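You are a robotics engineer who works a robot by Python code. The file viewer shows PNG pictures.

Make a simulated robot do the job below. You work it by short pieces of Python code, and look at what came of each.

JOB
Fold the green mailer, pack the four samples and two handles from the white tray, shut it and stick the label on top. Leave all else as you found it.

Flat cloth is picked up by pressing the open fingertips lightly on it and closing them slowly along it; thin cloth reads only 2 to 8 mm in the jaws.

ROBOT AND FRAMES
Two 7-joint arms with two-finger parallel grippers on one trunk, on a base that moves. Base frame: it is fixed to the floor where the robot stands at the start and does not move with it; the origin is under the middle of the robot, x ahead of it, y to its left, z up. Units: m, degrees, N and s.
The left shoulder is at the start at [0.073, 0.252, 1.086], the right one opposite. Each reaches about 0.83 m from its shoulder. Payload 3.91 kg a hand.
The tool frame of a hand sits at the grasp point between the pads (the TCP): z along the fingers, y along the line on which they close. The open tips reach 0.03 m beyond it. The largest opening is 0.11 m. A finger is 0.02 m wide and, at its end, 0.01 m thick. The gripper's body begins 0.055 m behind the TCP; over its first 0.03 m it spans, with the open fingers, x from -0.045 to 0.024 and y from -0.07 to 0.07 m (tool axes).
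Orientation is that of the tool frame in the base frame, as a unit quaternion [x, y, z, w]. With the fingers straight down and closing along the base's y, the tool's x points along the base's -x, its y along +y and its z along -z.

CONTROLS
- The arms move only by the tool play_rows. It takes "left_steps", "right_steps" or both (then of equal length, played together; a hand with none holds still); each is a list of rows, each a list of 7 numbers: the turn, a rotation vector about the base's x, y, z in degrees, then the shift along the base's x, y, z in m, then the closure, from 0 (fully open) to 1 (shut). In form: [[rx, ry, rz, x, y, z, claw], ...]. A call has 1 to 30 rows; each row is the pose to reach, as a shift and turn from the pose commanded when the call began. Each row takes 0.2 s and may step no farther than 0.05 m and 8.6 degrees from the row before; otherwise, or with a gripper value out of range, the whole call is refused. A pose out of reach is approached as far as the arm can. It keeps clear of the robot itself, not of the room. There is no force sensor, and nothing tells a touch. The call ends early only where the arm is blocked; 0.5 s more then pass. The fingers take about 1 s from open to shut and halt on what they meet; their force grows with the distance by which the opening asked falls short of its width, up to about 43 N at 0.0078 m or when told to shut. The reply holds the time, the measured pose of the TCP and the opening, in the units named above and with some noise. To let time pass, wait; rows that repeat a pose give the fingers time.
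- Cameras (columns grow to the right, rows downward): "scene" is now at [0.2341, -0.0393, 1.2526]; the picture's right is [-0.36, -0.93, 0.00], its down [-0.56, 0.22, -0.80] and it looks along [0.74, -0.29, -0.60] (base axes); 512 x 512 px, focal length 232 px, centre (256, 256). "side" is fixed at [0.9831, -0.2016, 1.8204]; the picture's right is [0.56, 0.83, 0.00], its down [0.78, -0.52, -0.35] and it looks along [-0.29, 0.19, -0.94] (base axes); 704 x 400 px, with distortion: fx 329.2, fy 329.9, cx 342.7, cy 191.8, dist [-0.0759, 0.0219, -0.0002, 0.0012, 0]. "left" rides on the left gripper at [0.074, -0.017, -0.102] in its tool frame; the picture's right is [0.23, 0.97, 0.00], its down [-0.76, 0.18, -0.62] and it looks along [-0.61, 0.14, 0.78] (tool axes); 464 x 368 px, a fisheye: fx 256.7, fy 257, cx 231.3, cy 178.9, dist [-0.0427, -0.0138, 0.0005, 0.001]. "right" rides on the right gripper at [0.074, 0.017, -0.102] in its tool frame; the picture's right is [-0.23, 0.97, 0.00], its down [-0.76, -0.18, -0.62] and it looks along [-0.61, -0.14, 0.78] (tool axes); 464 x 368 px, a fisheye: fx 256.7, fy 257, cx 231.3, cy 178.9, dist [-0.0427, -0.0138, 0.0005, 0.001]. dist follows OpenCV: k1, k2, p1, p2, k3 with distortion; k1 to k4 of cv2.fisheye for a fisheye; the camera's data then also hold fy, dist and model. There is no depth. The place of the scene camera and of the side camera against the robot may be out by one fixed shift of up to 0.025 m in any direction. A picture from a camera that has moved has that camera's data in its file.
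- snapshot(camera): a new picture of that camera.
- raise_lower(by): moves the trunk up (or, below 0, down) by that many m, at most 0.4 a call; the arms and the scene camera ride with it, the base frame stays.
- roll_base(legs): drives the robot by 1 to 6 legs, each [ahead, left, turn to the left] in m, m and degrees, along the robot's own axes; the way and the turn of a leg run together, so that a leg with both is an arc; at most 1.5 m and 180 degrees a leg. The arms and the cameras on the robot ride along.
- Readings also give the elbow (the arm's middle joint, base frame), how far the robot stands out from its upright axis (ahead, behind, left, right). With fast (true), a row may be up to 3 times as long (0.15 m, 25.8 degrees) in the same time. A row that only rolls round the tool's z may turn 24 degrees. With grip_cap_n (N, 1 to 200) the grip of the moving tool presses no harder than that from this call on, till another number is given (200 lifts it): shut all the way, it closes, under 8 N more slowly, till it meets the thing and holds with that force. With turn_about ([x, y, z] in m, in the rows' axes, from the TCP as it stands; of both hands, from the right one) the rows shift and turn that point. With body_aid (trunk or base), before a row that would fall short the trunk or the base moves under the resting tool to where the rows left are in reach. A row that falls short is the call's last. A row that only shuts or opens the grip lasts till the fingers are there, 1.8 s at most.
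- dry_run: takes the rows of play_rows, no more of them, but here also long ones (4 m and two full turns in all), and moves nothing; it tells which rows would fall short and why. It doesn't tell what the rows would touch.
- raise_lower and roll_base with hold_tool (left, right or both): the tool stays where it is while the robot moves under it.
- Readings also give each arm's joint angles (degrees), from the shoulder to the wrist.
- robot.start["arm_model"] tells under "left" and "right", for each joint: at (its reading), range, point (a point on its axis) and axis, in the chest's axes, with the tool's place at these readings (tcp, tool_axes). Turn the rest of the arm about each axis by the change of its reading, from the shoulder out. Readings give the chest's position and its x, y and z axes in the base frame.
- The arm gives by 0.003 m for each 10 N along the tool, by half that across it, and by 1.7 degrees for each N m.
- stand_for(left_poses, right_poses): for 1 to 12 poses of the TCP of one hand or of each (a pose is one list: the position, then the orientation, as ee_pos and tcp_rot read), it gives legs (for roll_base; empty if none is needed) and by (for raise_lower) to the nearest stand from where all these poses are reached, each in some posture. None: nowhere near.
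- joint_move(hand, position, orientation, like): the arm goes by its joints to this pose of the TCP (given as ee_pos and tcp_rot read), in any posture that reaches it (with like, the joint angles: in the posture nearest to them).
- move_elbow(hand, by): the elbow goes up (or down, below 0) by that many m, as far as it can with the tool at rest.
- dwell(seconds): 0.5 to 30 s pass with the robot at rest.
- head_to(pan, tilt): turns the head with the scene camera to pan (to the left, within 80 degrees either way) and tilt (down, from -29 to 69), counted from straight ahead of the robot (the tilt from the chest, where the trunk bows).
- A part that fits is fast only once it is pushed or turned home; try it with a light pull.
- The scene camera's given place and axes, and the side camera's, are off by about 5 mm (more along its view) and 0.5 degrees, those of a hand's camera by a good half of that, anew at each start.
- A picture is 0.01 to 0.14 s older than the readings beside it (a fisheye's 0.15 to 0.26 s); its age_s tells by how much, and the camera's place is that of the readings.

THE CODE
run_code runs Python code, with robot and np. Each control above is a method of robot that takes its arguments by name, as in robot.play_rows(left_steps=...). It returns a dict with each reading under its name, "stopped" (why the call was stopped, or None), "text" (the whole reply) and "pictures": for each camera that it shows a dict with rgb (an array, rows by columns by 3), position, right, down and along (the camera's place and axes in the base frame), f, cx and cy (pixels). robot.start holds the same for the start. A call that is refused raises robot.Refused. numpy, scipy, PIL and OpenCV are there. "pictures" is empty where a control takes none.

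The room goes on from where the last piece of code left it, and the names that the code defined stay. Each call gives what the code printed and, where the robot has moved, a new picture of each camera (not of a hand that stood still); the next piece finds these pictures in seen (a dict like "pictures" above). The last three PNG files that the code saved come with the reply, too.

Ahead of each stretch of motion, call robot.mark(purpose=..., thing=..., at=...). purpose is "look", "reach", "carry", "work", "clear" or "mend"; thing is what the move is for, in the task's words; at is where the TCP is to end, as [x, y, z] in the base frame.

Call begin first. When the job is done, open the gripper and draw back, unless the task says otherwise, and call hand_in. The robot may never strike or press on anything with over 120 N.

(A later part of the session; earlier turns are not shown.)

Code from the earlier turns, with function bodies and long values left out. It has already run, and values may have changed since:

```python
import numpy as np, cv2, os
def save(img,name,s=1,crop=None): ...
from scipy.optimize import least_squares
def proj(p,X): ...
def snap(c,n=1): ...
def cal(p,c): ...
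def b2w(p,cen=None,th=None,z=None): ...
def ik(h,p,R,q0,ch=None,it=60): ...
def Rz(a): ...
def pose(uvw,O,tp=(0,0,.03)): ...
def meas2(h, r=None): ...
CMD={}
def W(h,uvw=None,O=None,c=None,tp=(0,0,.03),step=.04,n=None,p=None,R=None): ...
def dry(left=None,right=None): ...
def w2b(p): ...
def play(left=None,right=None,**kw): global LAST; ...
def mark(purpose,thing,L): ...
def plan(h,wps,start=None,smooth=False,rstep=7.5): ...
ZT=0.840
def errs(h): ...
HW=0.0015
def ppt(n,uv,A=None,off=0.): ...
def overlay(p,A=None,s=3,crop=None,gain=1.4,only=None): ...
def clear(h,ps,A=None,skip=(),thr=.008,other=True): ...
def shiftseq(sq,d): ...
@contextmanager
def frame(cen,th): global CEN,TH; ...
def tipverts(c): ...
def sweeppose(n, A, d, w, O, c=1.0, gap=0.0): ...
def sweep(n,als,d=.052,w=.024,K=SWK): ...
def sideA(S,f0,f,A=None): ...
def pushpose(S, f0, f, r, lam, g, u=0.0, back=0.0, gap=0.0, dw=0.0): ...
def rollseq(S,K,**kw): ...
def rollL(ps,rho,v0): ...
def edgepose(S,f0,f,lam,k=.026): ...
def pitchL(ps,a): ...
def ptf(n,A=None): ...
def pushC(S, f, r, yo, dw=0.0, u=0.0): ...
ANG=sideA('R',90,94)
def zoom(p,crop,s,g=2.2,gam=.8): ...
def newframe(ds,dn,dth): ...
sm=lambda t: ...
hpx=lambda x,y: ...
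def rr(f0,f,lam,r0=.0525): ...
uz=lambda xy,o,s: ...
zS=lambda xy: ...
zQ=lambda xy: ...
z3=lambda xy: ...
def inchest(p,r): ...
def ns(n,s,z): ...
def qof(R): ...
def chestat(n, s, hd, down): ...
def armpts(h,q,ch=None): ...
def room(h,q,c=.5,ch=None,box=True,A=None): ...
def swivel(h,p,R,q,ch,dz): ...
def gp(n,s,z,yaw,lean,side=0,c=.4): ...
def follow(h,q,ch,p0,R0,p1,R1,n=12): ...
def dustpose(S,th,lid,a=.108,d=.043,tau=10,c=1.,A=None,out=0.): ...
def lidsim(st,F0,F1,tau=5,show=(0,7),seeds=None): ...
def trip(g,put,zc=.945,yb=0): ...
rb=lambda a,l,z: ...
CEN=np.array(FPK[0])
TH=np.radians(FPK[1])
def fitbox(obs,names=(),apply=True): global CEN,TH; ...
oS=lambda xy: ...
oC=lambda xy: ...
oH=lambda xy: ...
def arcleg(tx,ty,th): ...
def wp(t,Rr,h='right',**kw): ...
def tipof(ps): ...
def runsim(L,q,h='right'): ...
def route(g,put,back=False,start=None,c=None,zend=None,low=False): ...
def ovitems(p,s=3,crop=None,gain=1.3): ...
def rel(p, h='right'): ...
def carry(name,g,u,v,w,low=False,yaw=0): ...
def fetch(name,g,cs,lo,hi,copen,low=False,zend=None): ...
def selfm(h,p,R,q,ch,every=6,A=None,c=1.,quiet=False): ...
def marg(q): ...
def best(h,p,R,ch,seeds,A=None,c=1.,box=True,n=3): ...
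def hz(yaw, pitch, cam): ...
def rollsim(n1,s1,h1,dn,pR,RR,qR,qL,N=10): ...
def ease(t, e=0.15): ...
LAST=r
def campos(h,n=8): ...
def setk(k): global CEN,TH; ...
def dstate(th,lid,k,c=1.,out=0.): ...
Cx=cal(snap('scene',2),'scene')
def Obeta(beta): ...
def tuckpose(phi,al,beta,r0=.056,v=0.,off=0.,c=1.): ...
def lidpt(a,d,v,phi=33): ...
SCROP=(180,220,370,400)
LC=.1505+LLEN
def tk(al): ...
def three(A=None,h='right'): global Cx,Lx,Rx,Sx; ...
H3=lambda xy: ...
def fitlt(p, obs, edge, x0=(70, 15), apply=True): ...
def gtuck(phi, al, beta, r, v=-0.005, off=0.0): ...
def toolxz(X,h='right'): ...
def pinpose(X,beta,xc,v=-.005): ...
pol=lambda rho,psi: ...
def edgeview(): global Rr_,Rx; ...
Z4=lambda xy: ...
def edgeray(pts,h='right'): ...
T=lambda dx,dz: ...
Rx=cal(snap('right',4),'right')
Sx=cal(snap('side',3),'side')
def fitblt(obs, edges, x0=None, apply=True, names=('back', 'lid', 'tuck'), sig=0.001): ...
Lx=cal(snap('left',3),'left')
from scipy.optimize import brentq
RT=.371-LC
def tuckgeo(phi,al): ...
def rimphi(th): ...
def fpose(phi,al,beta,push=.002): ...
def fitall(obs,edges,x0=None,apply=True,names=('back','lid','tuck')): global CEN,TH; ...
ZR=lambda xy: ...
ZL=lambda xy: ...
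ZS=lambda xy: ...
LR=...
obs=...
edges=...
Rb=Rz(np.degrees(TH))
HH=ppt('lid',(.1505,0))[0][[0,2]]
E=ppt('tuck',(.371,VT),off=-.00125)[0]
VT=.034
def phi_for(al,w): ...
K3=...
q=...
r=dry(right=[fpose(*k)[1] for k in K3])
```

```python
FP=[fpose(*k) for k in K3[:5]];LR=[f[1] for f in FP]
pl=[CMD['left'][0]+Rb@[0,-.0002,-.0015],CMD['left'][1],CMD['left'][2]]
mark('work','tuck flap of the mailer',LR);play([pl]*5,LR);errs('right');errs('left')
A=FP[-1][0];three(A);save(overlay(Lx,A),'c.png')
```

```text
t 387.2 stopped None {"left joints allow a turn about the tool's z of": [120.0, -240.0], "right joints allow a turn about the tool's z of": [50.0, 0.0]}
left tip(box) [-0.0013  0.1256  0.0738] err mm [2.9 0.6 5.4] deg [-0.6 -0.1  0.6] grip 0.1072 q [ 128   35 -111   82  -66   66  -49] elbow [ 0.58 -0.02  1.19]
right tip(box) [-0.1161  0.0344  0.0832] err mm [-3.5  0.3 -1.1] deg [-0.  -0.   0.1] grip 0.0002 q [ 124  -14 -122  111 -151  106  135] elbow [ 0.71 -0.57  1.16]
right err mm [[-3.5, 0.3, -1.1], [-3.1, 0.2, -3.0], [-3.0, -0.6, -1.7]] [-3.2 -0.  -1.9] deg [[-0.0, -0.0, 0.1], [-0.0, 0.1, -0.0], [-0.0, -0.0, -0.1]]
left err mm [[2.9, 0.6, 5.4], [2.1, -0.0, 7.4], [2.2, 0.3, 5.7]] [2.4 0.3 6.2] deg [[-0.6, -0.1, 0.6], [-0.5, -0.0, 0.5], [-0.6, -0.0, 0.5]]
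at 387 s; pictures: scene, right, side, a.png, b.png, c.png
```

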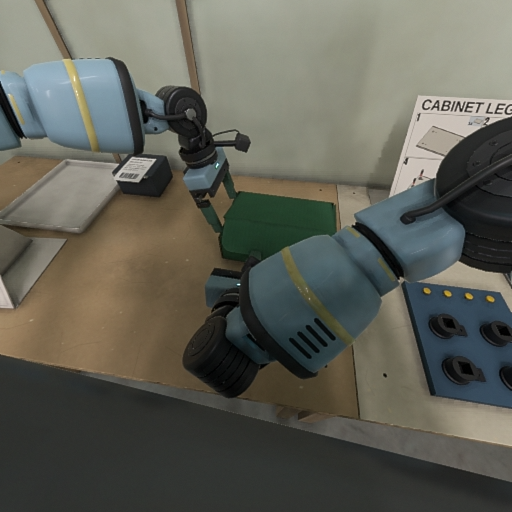

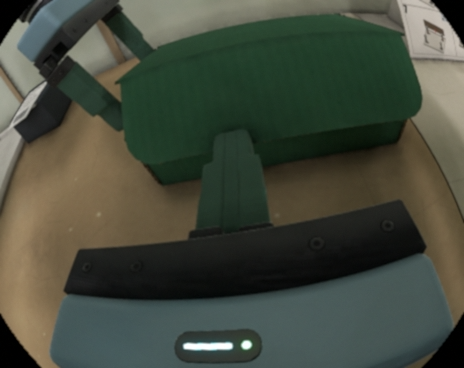

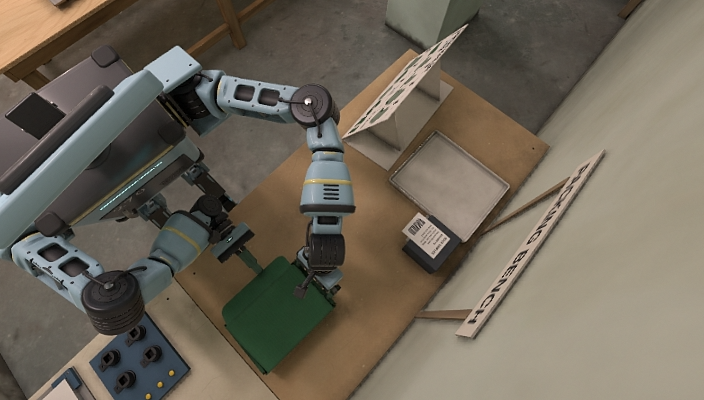

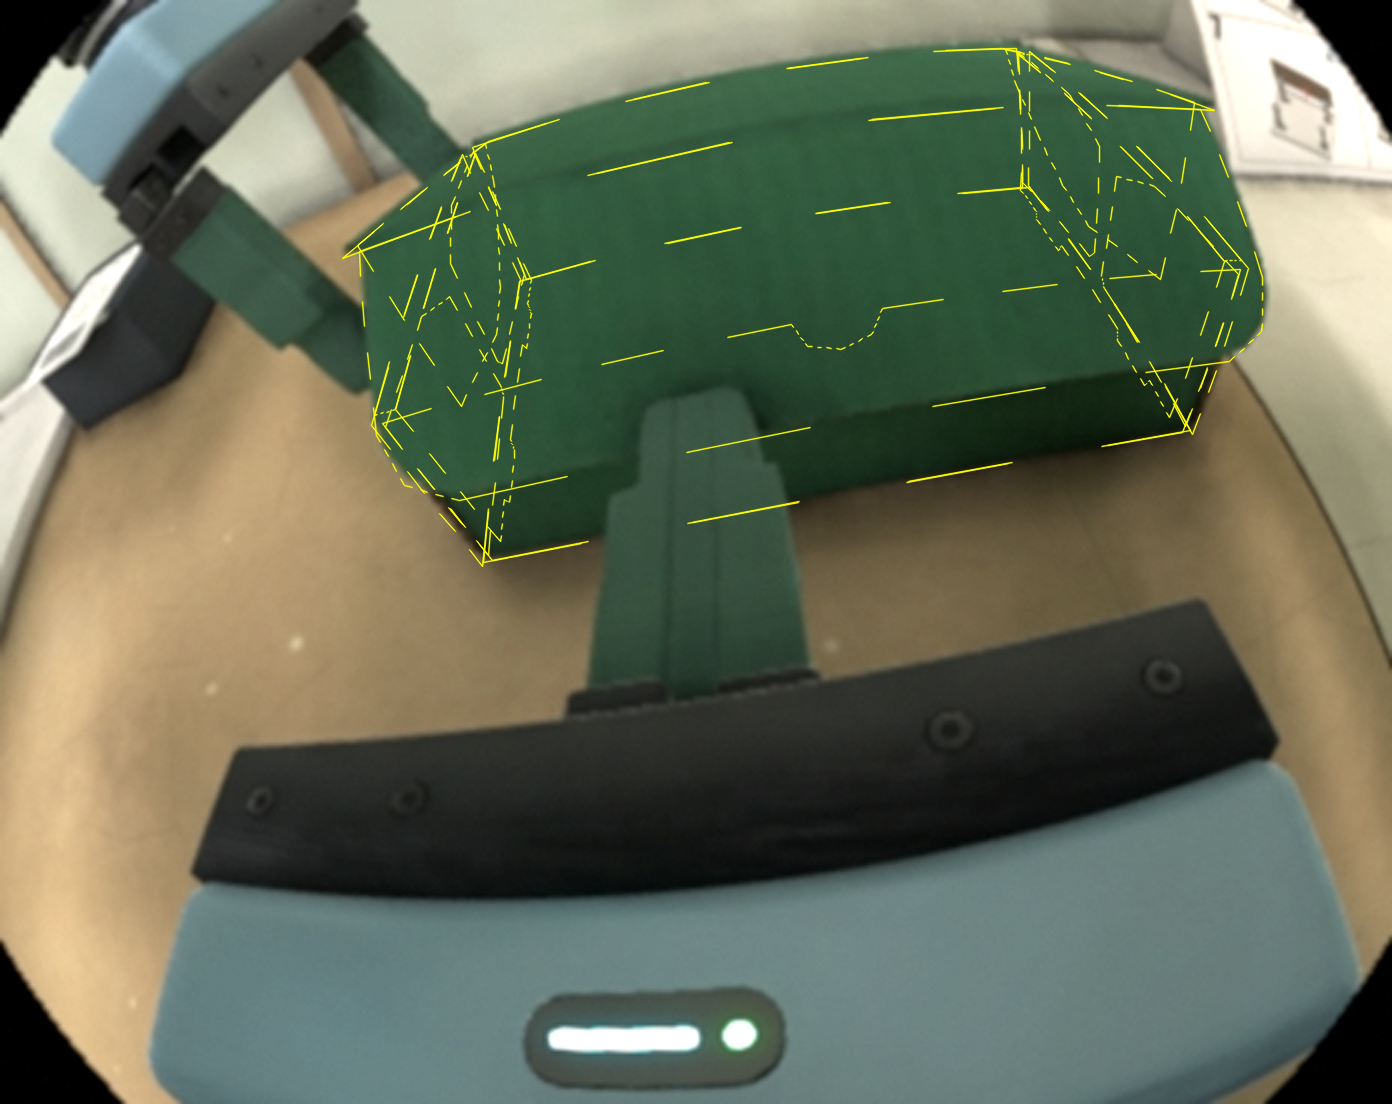

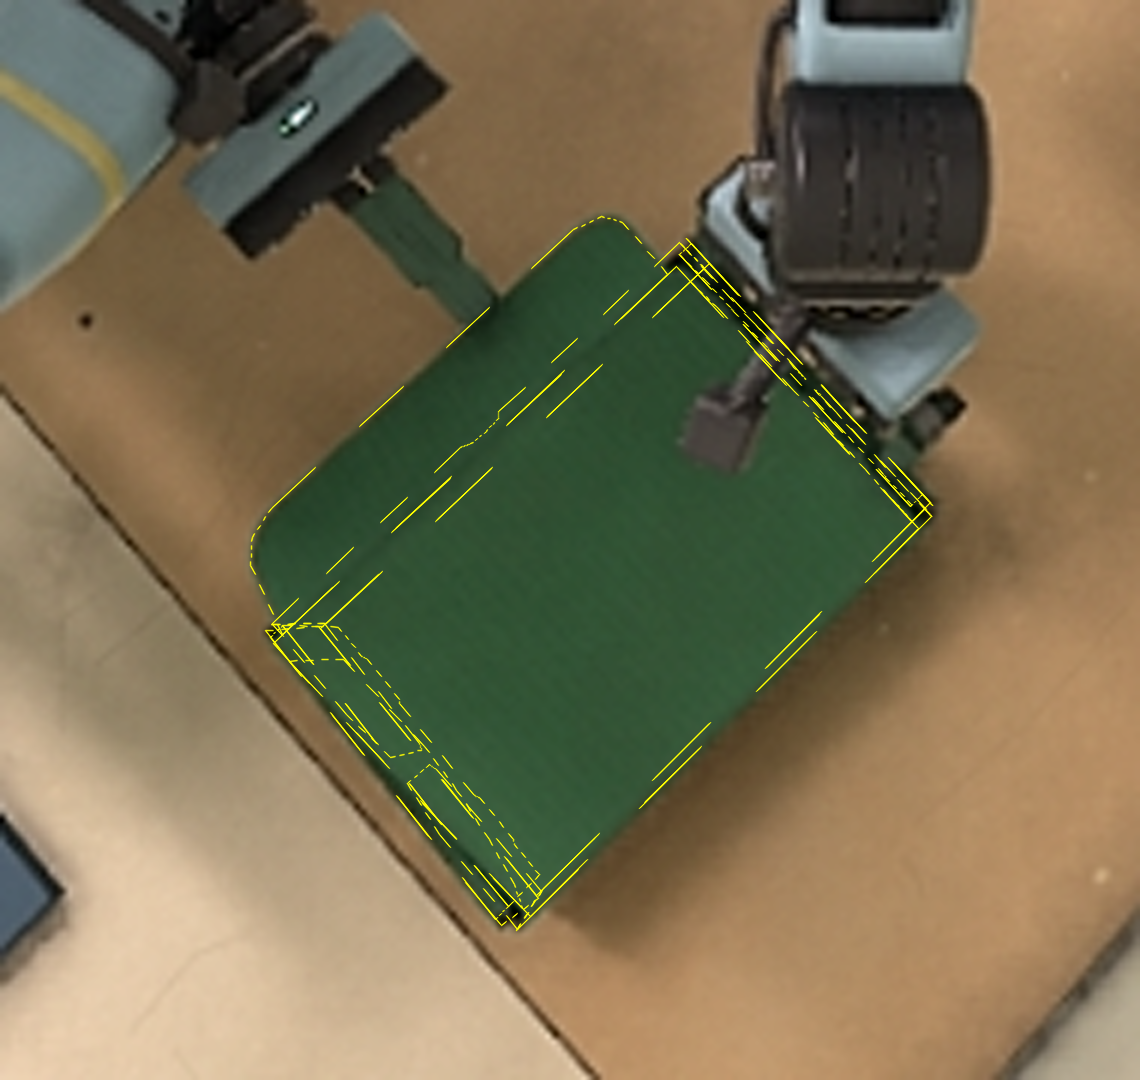

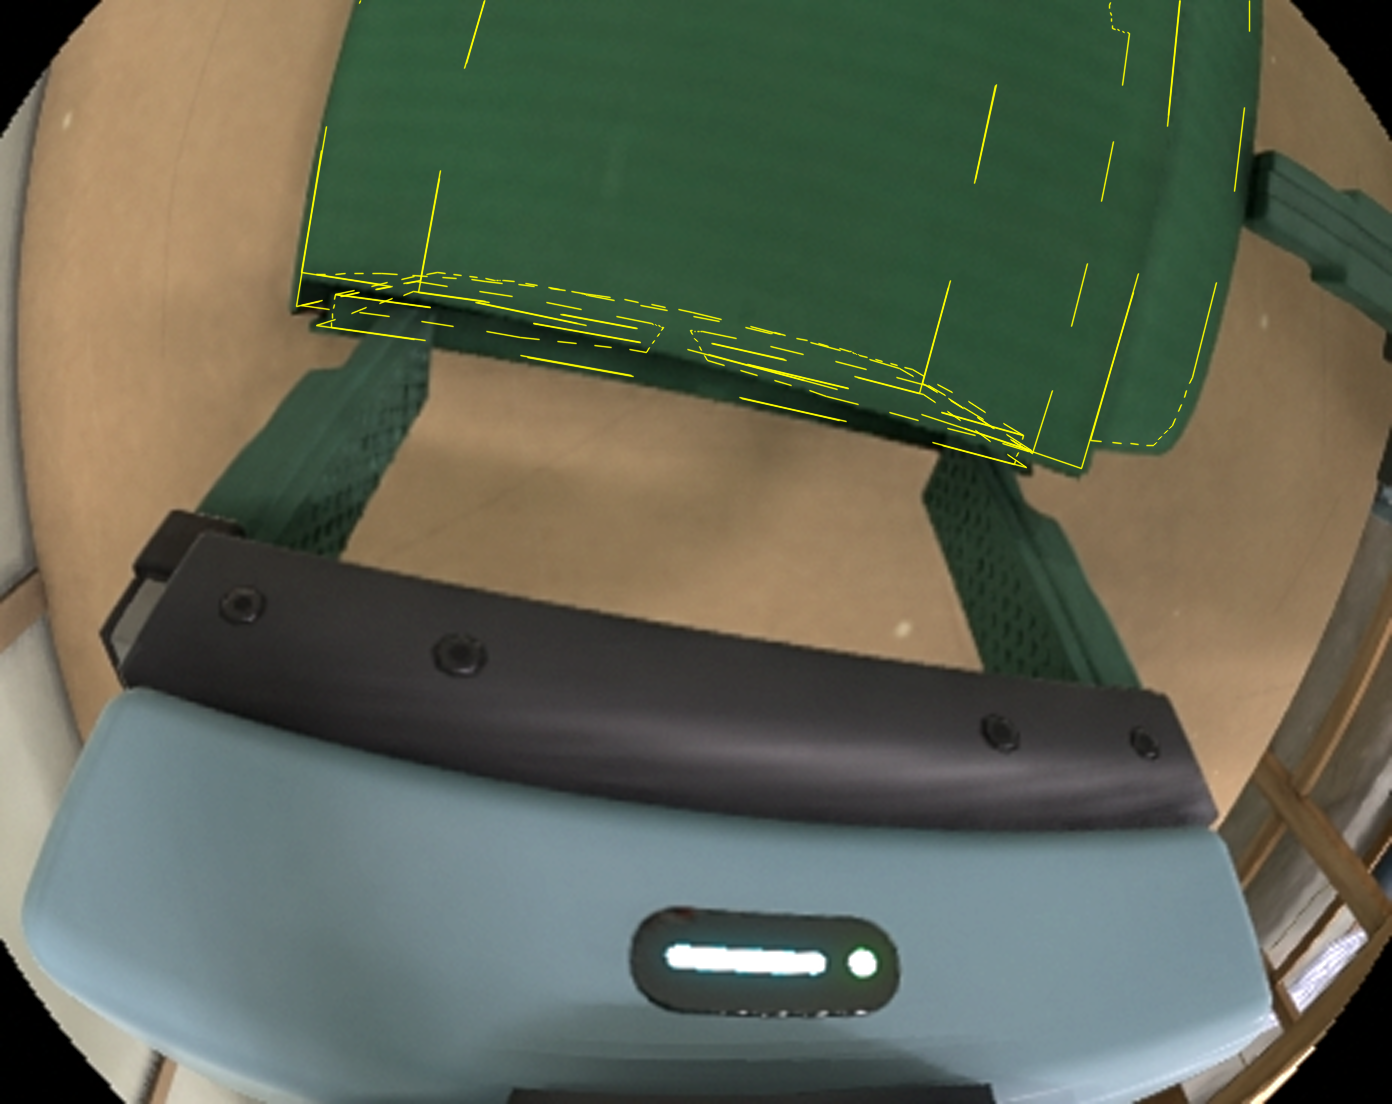

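```python
XC=-.003
K4=[(phi_for(al,w),al,b,pu) for al,w,b,pu in[(61,.0815,162.5,.0035),(70,.0845,162,.0035),(79,.0865,161,.0035),(87,.0875,159,.0035),(94,.0875,155,.0035),(98,.087,148,.0034),(100,.086,140.5,.003),(101,.085,133,.0026),(101.5,.084,125.5,.002),(101.5,.083,118,.0016),(101.5,.082,111,.0012)]]
def fpose2(phi,al,beta,F=11.):
    A,ps,g=fpose(phi,al,beta,0.);R=ps[1];f=Rb@[F*np.cos(np.radians(3)),0,-F*np.sin(np.radians(3))];ft=R.T@f
    ps[0]=ps[0]+R@(ft*[.00015,.00015,.0003]);return A,ps,g
q=np.array(LAST['right_joint angles']);FP=[fpose2(*k[:3]) for k in K4]
for k,(A,x,g) in zip(K4,FP):
    q,e=ik('right',x[0],x[1],q)
    print(np.round(k[:3],1),w2b(tipof(x)).round(4),q.round(0),'%.3f'%e,clear('right',g,A,skip=('tuck',),thr=.012),ppt('tuck',(.371,0),A)[0].round(4))
LR=[f[1] for f in FP];r=dry(right=LR);assert 'every row' in r['text']
mark('work','tuck flap of the mailer',LR);play(right=LR);errs('right');errs('left')
A=FP[-1][0];three(A);save(overlay(Lx,A),'c.png')
```

```text
[ 19.   61.  162.5] [-0.1069  0.034   0.086 ] [ 124.  -13. -122.  111. -151.  104.  134.] 0.000 {} [-0.1101  0.      0.0806]
[ 22.1  70.  162. ] [-0.0993  0.034   0.089 ] [ 125.  -12. -122.  110. -151.  103.  133.] 0.000 {} [-0.1024  0.      0.0837]
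[ 24.8  79.  161. ] [-0.0908  0.034   0.0909] [ 125.  -11. -121.  109. -150.  101.  132.] 0.000 {} [-0.0939  0.      0.0858]
[ 26.7  87.  159. ] [-0.0827  0.034   0.0919] [ 126.  -10. -120.  108. -149.   98.  130.] 0.000 {'tip+1/front': 10, 'tip-1/front': 10} [-0.0859  0.      0.0869]
[ 28.  94. 155.] [-0.0755  0.034   0.0918] [ 126.   -8. -118.  108. -146.   95.  127.] 0.000 {'tip+1/front': 6, 'tip-1/front': 6} [-0.0785  0.      0.087 ]
[ 28.5  98.  148. ] [-0.0728  0.034   0.0918] [ 127.   -5. -114.  107. -140.   90.  122.] 0.000 {'tip+1/front': 7, 'tip-1/front': 7} [-0.0741  0.      0.0866]
[ 28.4 100.  140.5] [-0.0721  0.034   0.0915] [ 127.   -3. -111.  105. -133.   86.  117.] 0.000 {'tip+1/front': 7, 'tip-1/front': 7} [-0.072   0.      0.0856]
[ 28.2 101.  133. ] [-0.0724  0.034   0.0913] [ 127.   -1. -108.  102. -126.   83.  111.] 0.000 {'tip+1/front': 8, 'tip-1/front': 8} [-0.071   0.      0.0846]
[ 27.9 101.5 125.5] [-0.0731  0.034   0.0913] [ 127.   -0. -105.   99. -118.   81.  104.] 0.000 {'tip+1/front': 9, 'tip-1/front': 9} [-0.0705  0.      0.0836]
[ 27.5 101.5 118. ] [-0.0741  0.034   0.0913] [ 126.    0. -102.   95. -110.   80.   98.] 0.000 {'tip+1/front': 11, 'tip-1/front': 11} [-0.0705  0.      0.0827]
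[ 27.1 101.5 111. ] [-0.075   0.034   0.0915] [ 125.    1. -100.   90. -103.   80.   91.] 0.000 {} [-0.0706  0.      0.0817]
dry 11 rows: every row is in reach
t 389.7 stopped None {"right joints allow a turn about the tool's z of": [100.0, -260.0]}
left tip(box) [-0.0014  0.1262  0.0738] err mm [2.8 1.2 5.4] deg [-0.6 -0.1  0.6] grip 0.1072 q [ 128   35 -111   82  -66   66  -49] elbow [ 0.58 -0.02  1.19]
right tip(box) [-0.0764  0.0326  0.0916] err mm [-1.4 -1.5  0.1] deg [0.1 0.1 0.1] grip 0.0002 q [ 124    1 -100   91 -103   80   91] elbow [ 0.73 -0.65  1.18]
right err mm [[-1.4, -1.5, 0.1], [-1.5, -2.3, -0.6], [-2.0, -0.8, 0.1]] [-1.6 -1.5 -0.1] deg [[0.1, 0.1, 0.1], [0.3, 0.1, 0.1], [0.2, 0.0, 0.1]]
left err mm [[2.8, 1.2, 5.4], [2.1, 0.7, 7.4], [1.7, 1.5, 5.7]] [2.2 1.1 6.2] deg [[-0.6, -0.1, 0.6], [-0.5, -0.0, 0.5], [-0.5, -0.1, 0.5]]
at 390 s; pictures: scene, right, side, a.png, b.png, c.png
```

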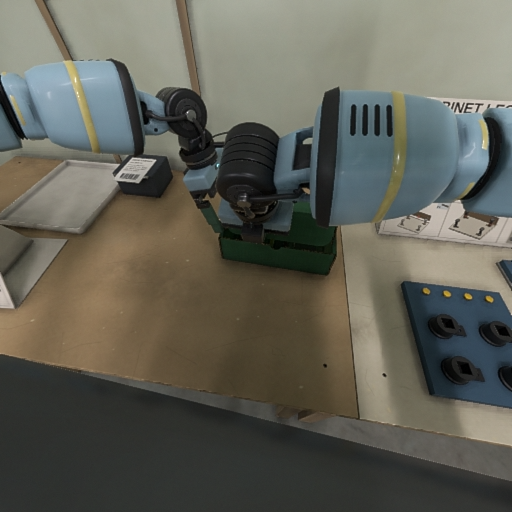

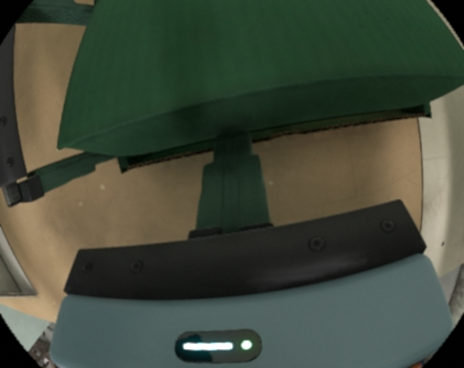

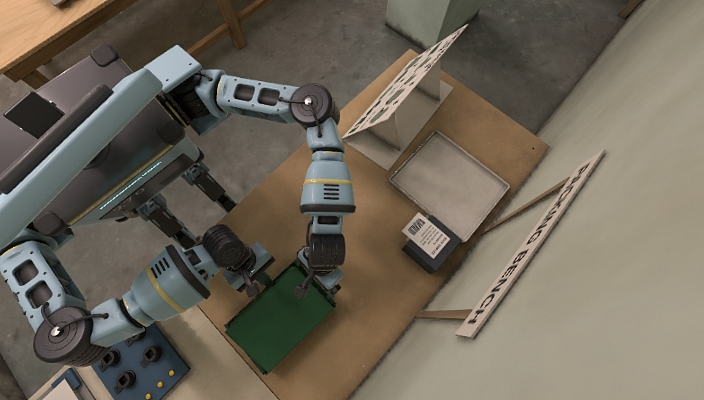

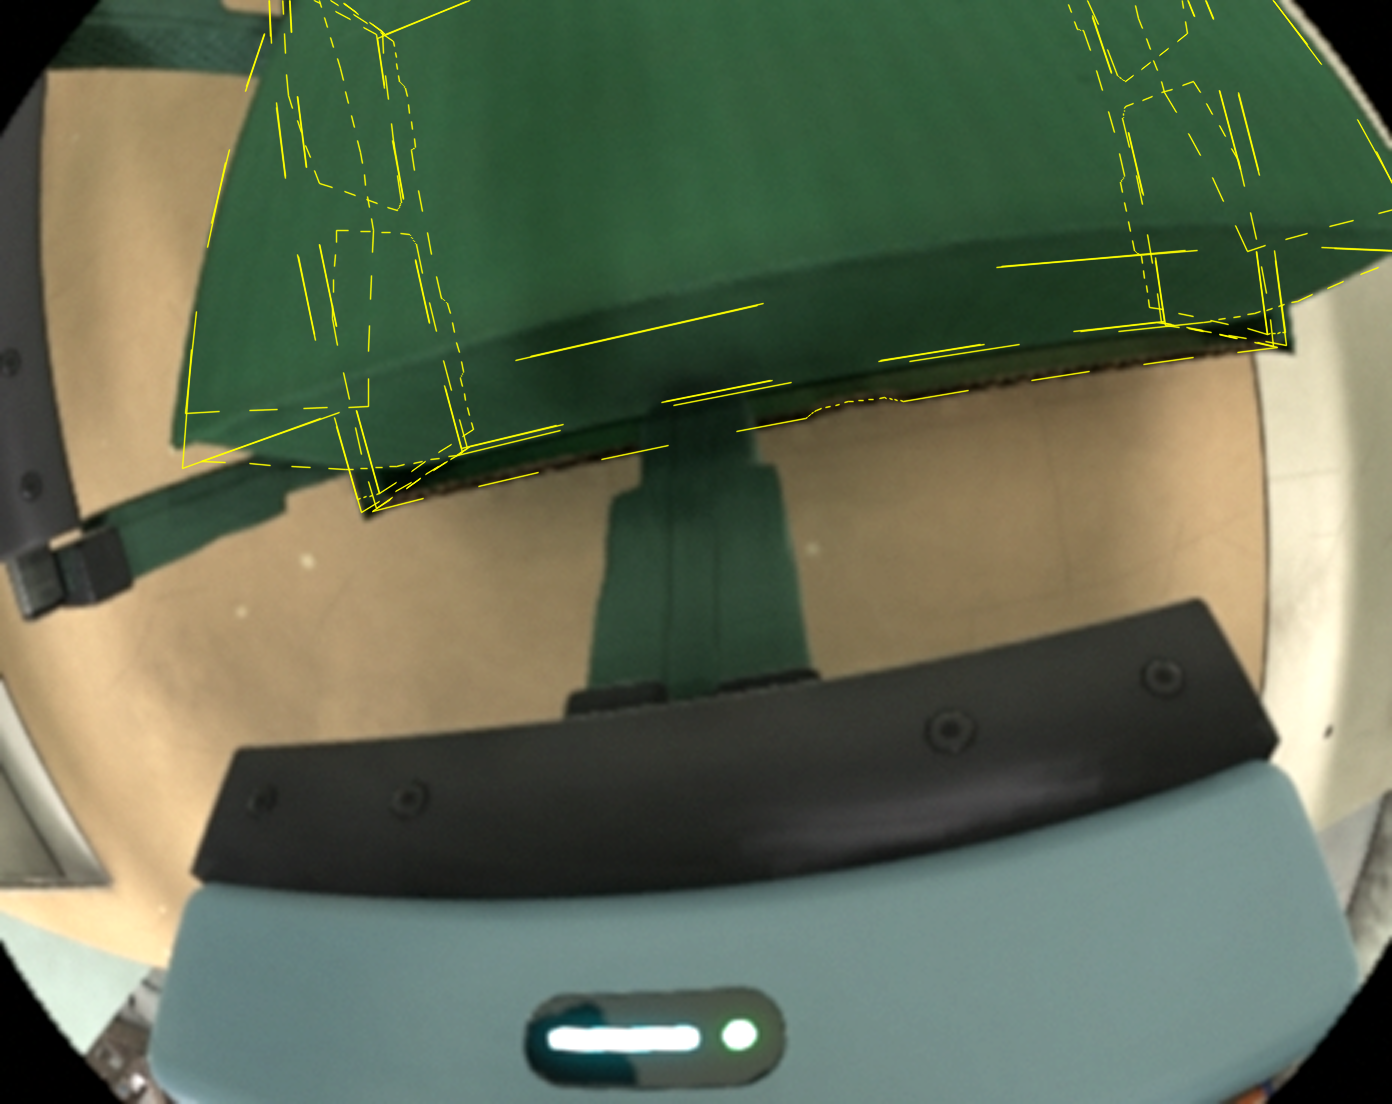

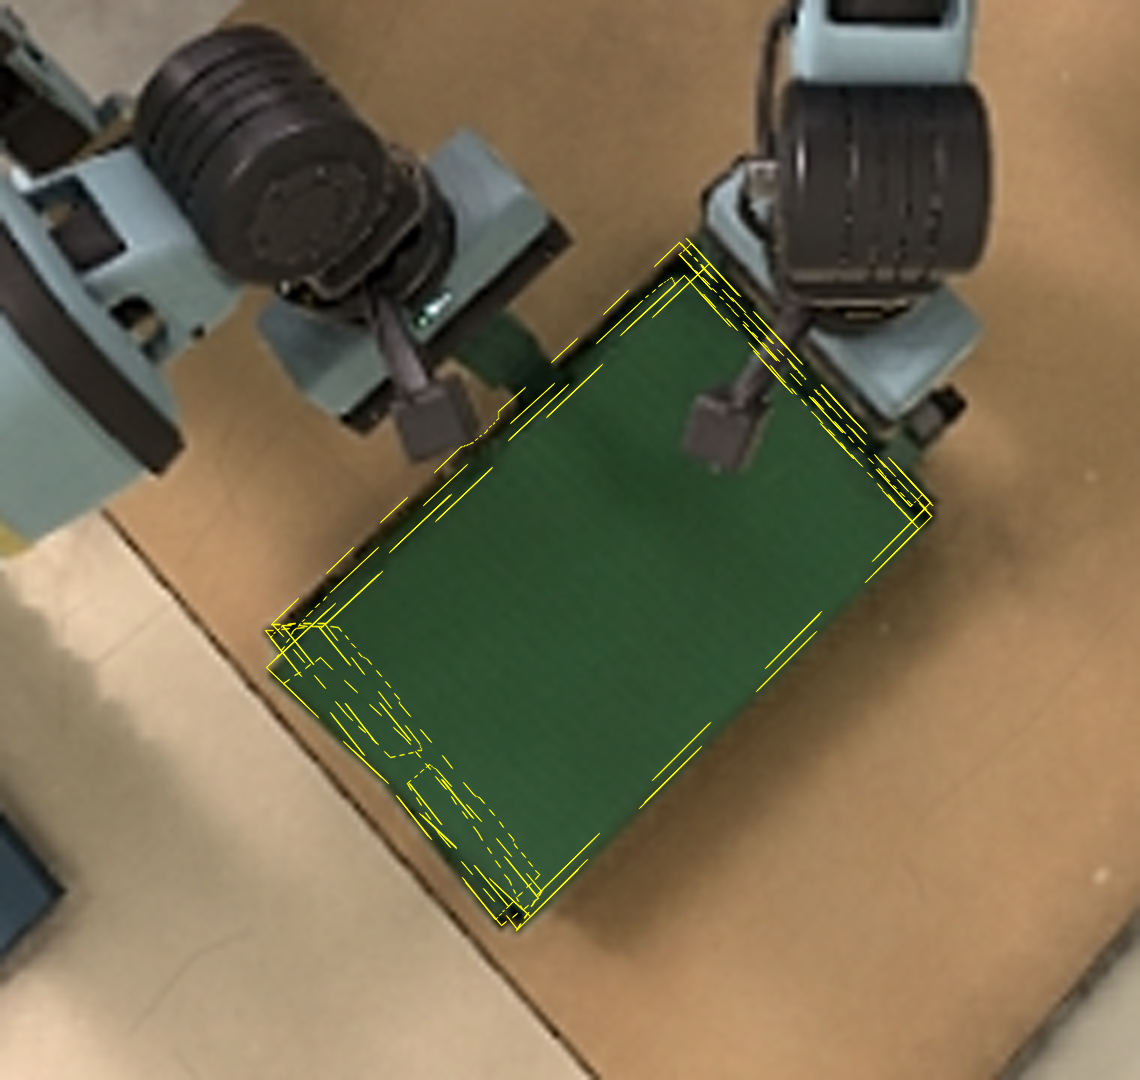

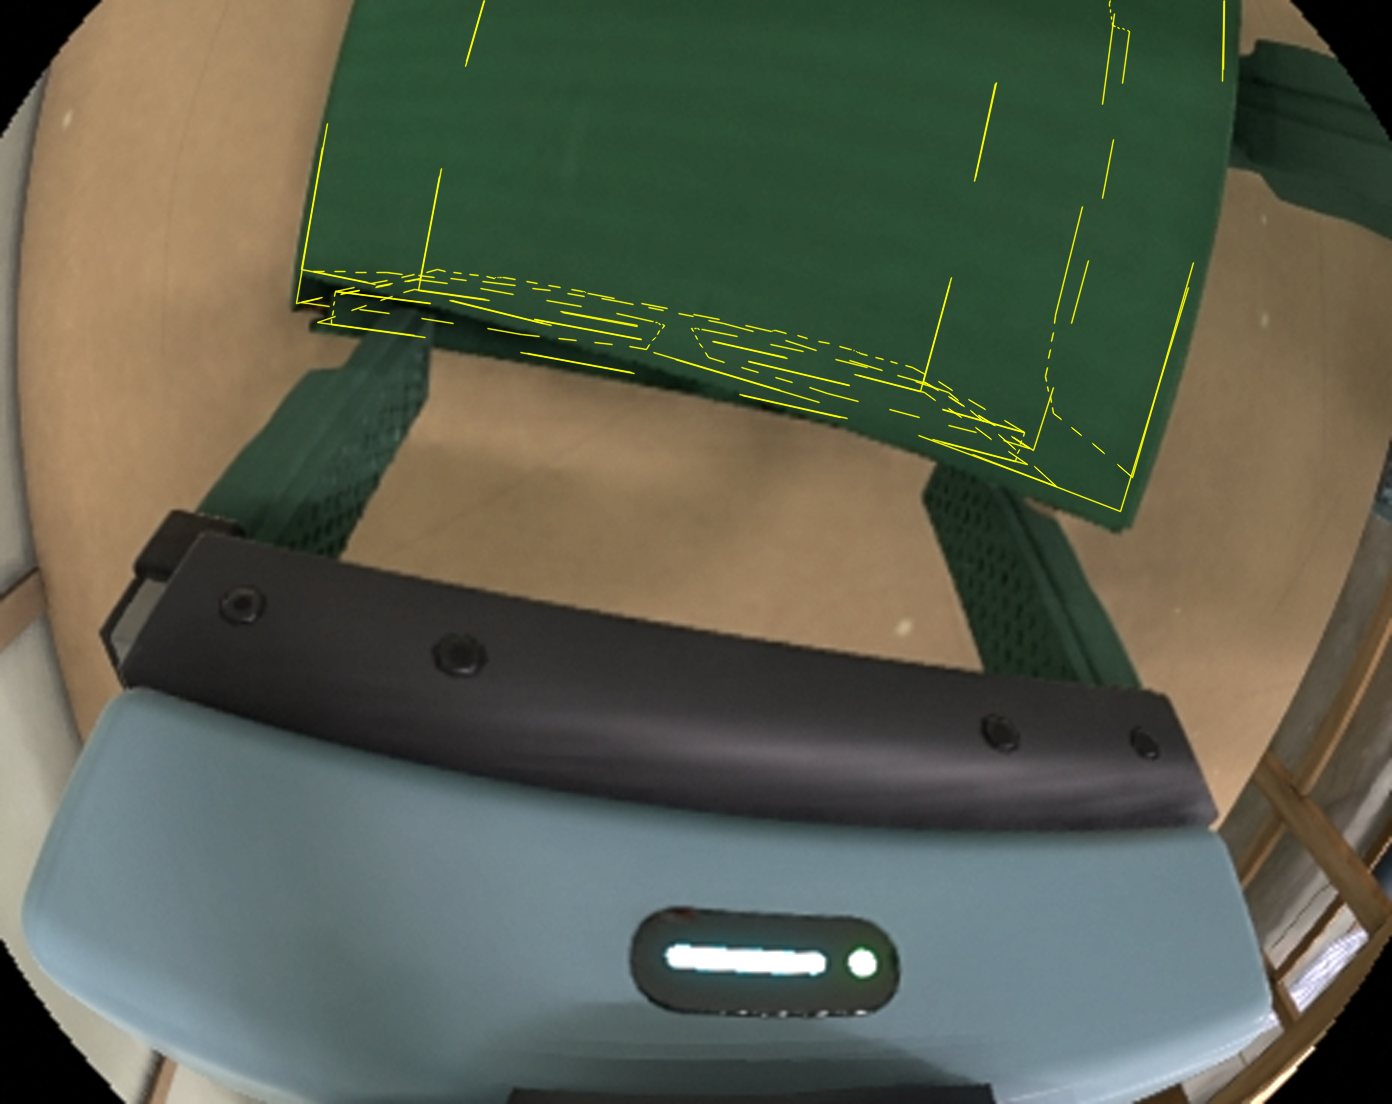

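```python
ANG.update(A);Rx=cal(snap('right',5),'right')
save(zoom(Rx,(40,60,250,190),6,g=3.2),'a.png');save(zoom(Rx,(240,50,464,160),6,g=3.2),'b.png');save(zoom(Cx,(205,200,345,290),9,g=3.5),'c.png')
```

```text
at 390 s; pictures: a.png, b.png, c.png
```

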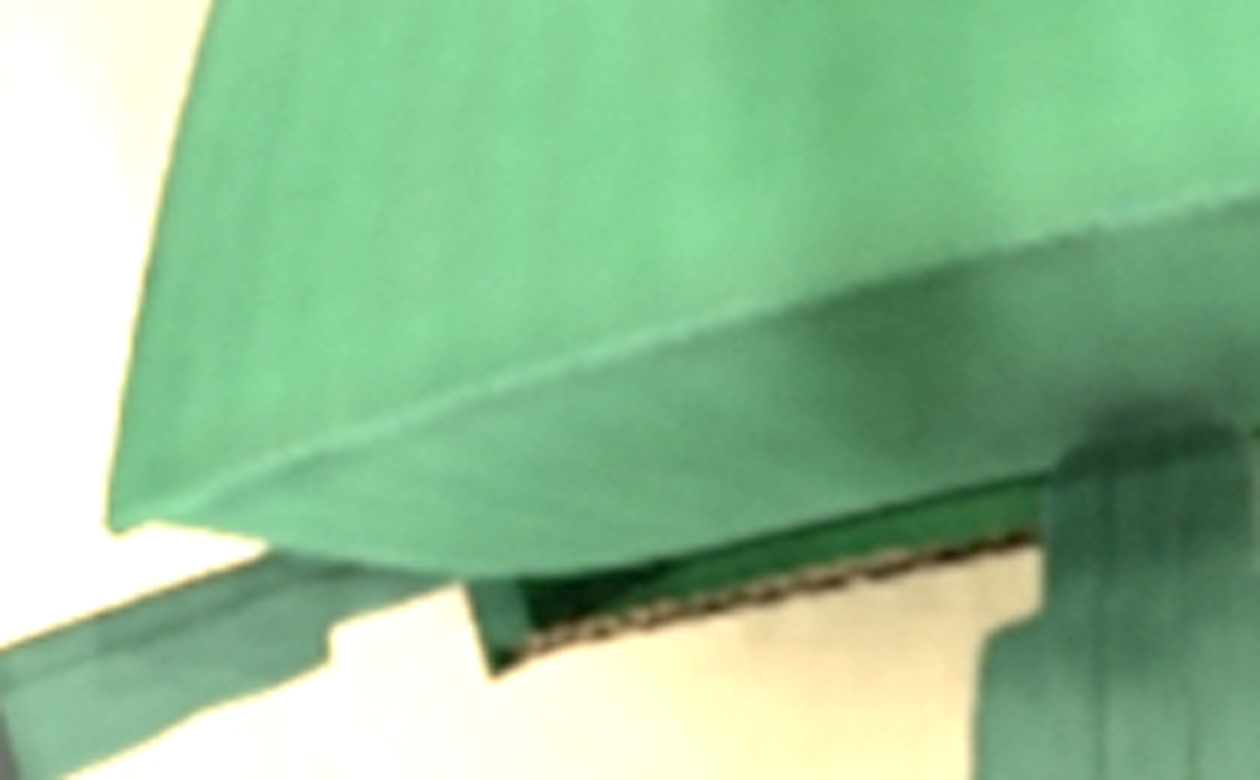

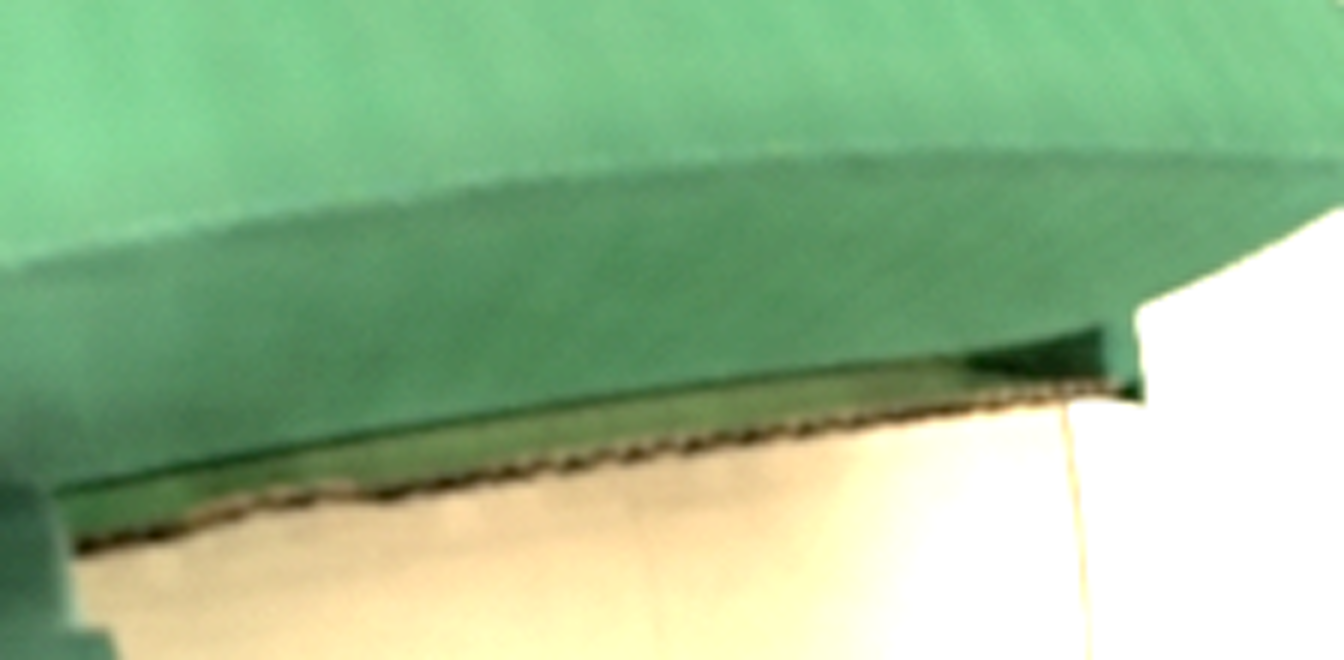

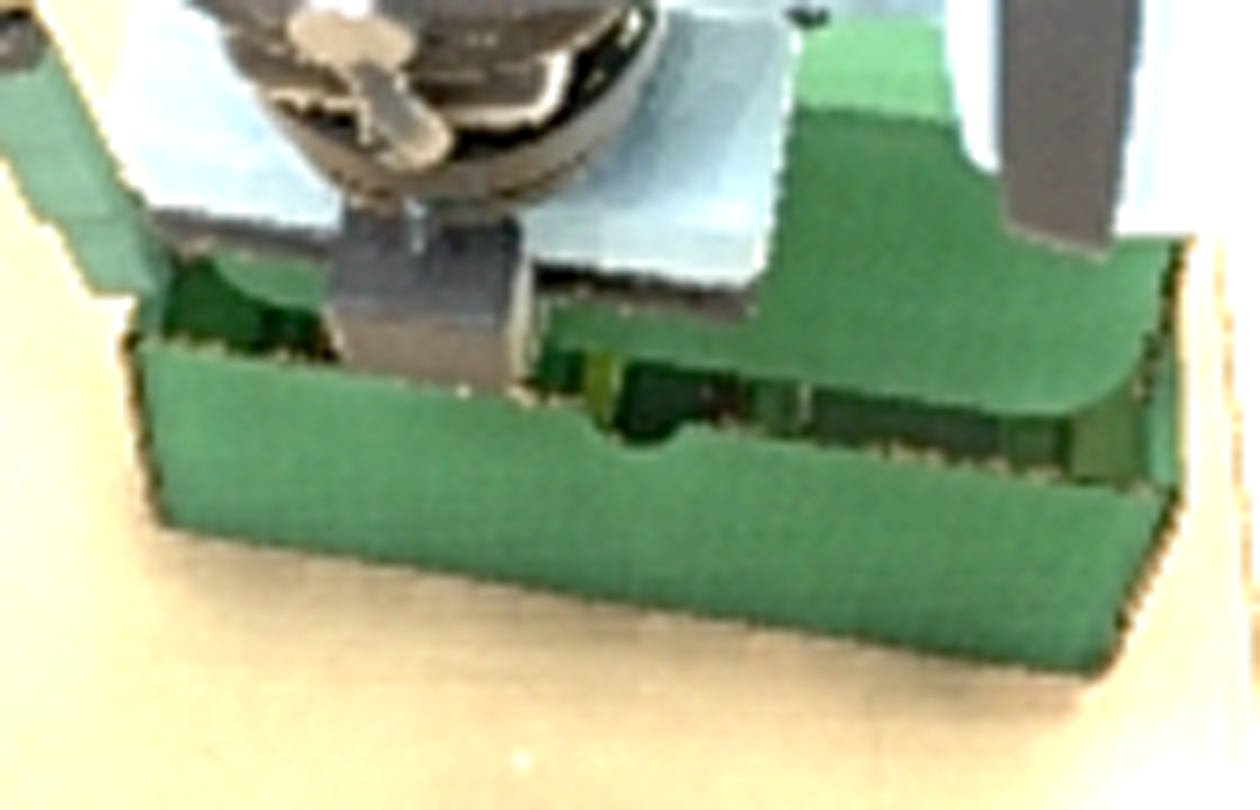

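```python
ZA=lambda xy:uz(xy,(40,60),6);ZB=lambda xy:uz(xy,(240,50),6);ZC=lambda xy:uz(xy,(205,200),9)
obs=[(Rx,'lid',(LC,.113),ZA((106,522))),(Rx,'outL',(-.0795,.196),ZA((492,678))),(Rx,'outR',(-.0795,-.196),ZB((1145,402))),
     (Lx,'back',(.1505,.1195),H3((292,309))),(Lx,'lid',(LC,.113),H3((1122,532))),(Lx,'outL',(.0795,.196),H3((308,330))),
     (Sx,'outR',(-.0795,-.196),ZS((197,682))),(Sx,'outR',(.0795,-.196),ZS((508,1074))),(Sx,'outL',(.0795,.196),ZS((1086,518))),(Sx,'back',(.1505,-.1195),ZS((531,1076)))]
edges=[(Rx,'tuck',.371,ZA(p)) for p in[(750,538),(1000,476)]]+[(Rx,'tuck',.371,ZB(p)) for p in[(200,462),(600,396),(900,358)]]+[(Cx,'tuck',.371,ZC(p)) for p in[(700,364),(1020,412)]]
edges+=[(Rx,'front',-.1505,ZA(p)) for p in[(700,617),(1000,554)]]+[(Rx,'front',-.1505,ZB(p)) for p in[(600,466),(900,420)]]+[(Cx,'front',-.1505,ZC(p)) for p in[(250,360),(760,433),(1020,474)]]
fitall(obs,edges,names=('back','lid','tuck','front'))
Rb=Rz(np.degrees(TH));HH=ppt('lid',(.1505,0))[0][[0,2]];print(HH,'edge outer',ppt('tuck',(.371,VT),off=-.00125),'rim inner',ppt('front',(-.1505,VT),off=.00125))
for sgn in(1,-1):
    X=w2b(meas2('right')[0].mean(0)+CMD['right'][1]@[sgn*.01,0,.03]);R,t=ptf('tuck');print(sgn,X.round(4),(R.T@(X-t)-[LC,0,HW]).round(4))
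save(overlay(Rx,None,gain=2.),'a.png');save(overlay(Cx,None,s=9,crop=(205,200,345,290),gain=2.5),'b.png')
```

```text
shift [-0.3 -0.8] deg -0.06 {'back': 82.7, 'lid': 68.7, 'tuck': 100.9, 'front': 89.8} phi 28.6 [-0.1 -1.7 -1.8 -0.9  0.6  1.4  0.2  1.  -0.4  0.8  0.1  0.7] [-0.9  2.4  0.2 -2.1  0.3 -1.2 -2.1 -1.5 -0.8  0.5  2.6 -0.1 -0.9  0.1 -0.5  0.4 -0.7 -1.7  0.4  1.6 -0.2  0.6 -0.3 -0.1 -0.   0.  -0.1 -0.2 -0.6 -0.1  0.5
  0.3  0.7  0.5]
[0.0872 0.0734] edge outer [[-0.0702  0.034   0.086 ]] rim inner [[-0.0771  0.034   0.074 ]]
1 [-0.0669  0.0332  0.0949] [ 0.0557  0.0332 -0.0008]
-1 [-0.0856  0.0332  0.0878] [ 0.0682  0.0332 -0.0164]
at 390 s; pictures: a.png, b.png
```

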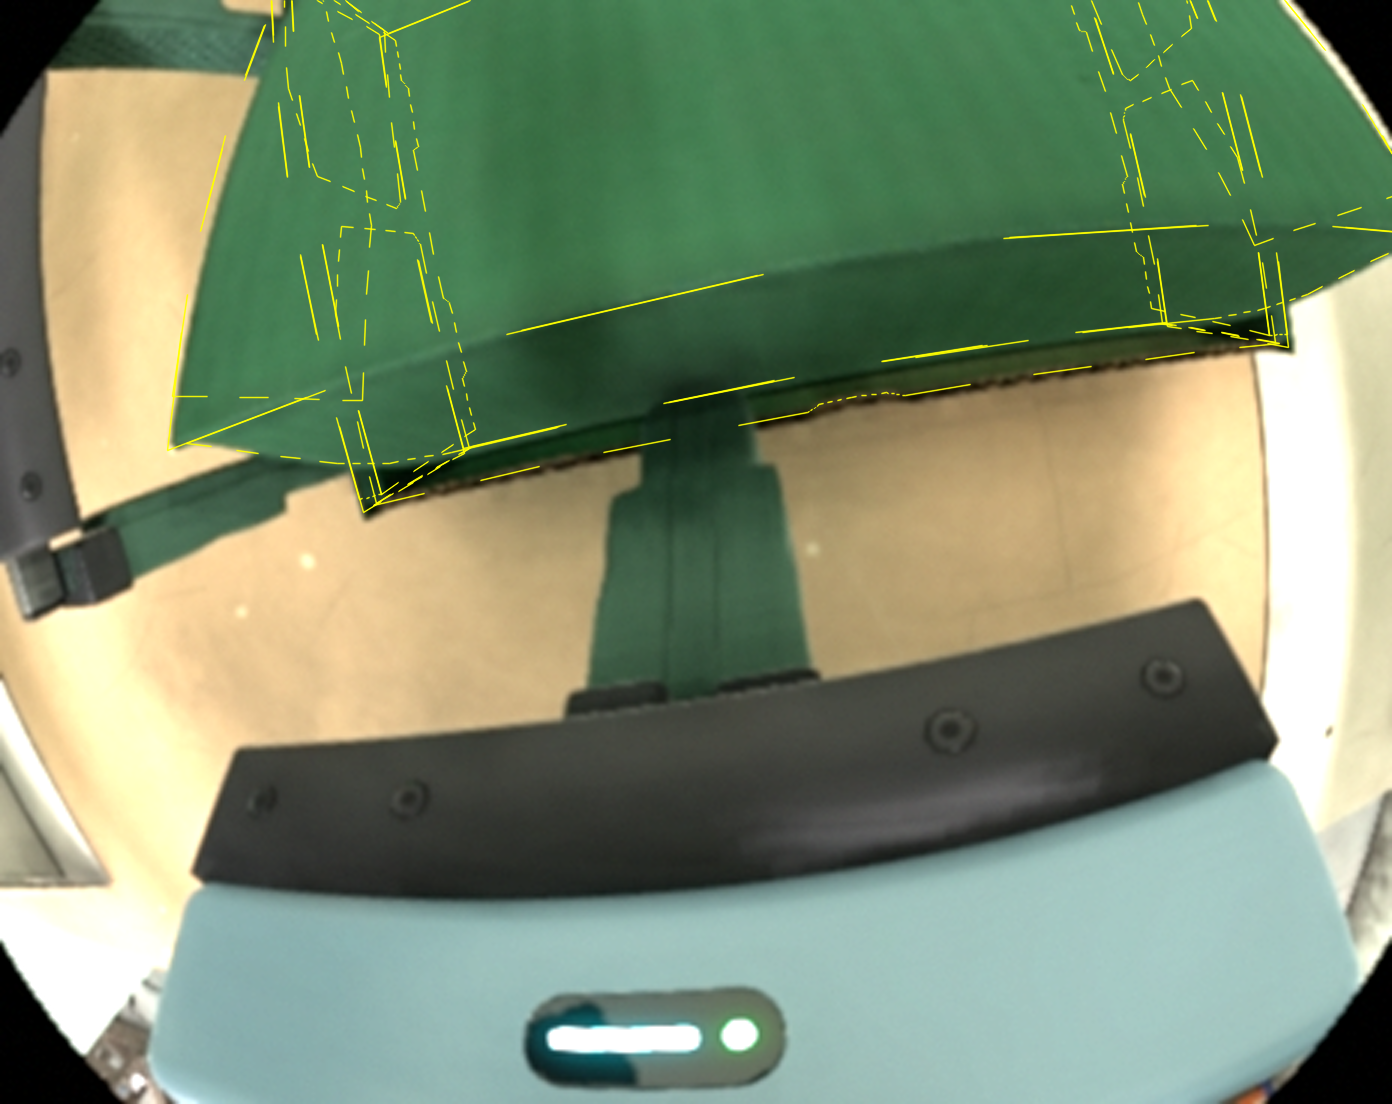

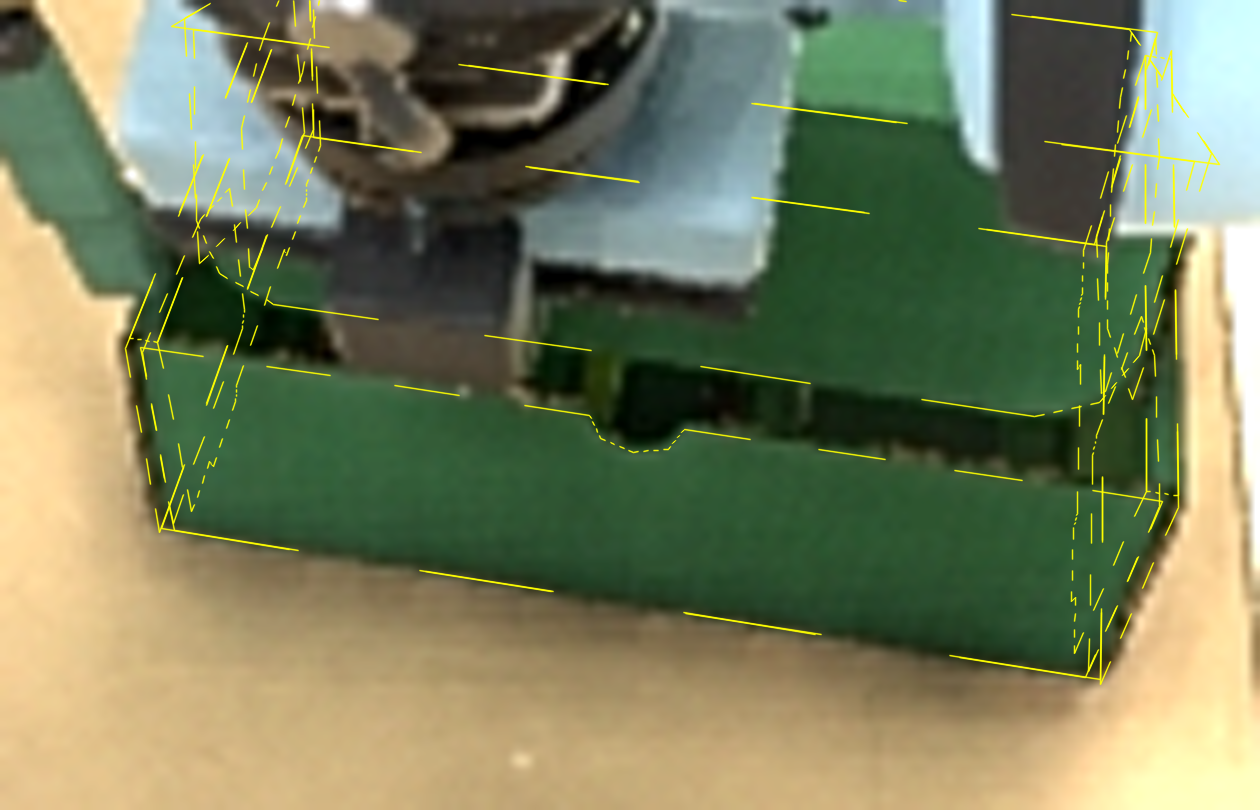

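```python
PC=np.array([.0075,0,.0275]);p,R,_=CMD['right'];Pc0=w2b(p+R@PC);print(Pc0)
LR=[[*pose(Pc0+[du,0,dw],Obeta(b),tp=PC),1.] for du,dw,b in[(-.0003,-.003,106),(-.0008,-.008,100),(-.0015,-.0135,95),(-.003,-.0175,92),(-.005,-.0192,92)]]
A=dict(ANG,lid=180-ANG['back']-21.3,tuck=93)
print([clear('right',x,A,skip=('tuck',),thr=.012) for x in LR[2:]])
r=dry(right=LR);assert 'every row' in r['text']
mark('work','tuck flap of the mailer',LR);play(right=LR);errs('right');errs('left')
three(A);save(overlay(Cx,A,s=9,crop=(205,200,345,290),gain=2.5),'c.png');save(zoom(Rx,(200,70,464,200),5,g=3.2),'b.png')
```

```text
[-0.0686  0.0347  0.0965]
[{'tip+1/front': 4, 'tip-1/front': 4}, {'tip+1/front': 1, 'tip-1/front': 1}, {'tip+1/front': -1, 'tip-1/front': -1}]
dry 5 rows: every row is in reach
t 391.0 stopped None {"right joints allow a turn about the tool's z of": [100.0, -240.0]}
left tip(box) [-0.0012  0.127   0.0738] err mm [2.8 1.2 5.4] deg [-0.6 -0.1  0.6] grip 0.1072 q [ 128   35 -111   82  -66   66  -49] elbow [ 0.58 -0.02  1.19]
right tip(box) [-0.0805  0.0357  0.0744] err mm [ 0.7  1.1 -0.1] deg [-0.1  0.3  0.1] grip 0.0002 q [119  -2 -95  74 -88  86  75] elbow [ 0.73 -0.63  1.15]
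right err mm [[0.7, 1.1, -0.1], [0.4, 0.0, -0.8], [-0.8, 0.8, -0.2]] [ 0.1  0.6 -0.4] deg [[-0.1, 0.3, 0.1], [-0.1, 0.4, 0.2], [-0.2, 0.3, 0.2]]
left err mm [[2.8, 1.2, 5.4], [2.1, 0.7, 7.4], [1.8, 1.5, 5.7]] [2.2 1.1 6.2] deg [[-0.6, -0.1, 0.6], [-0.5, -0.0, 0.5], [-0.5, -0.1, 0.5]]
at 391 s; pictures: scene, right, side, a.png, c.png, b.png
```

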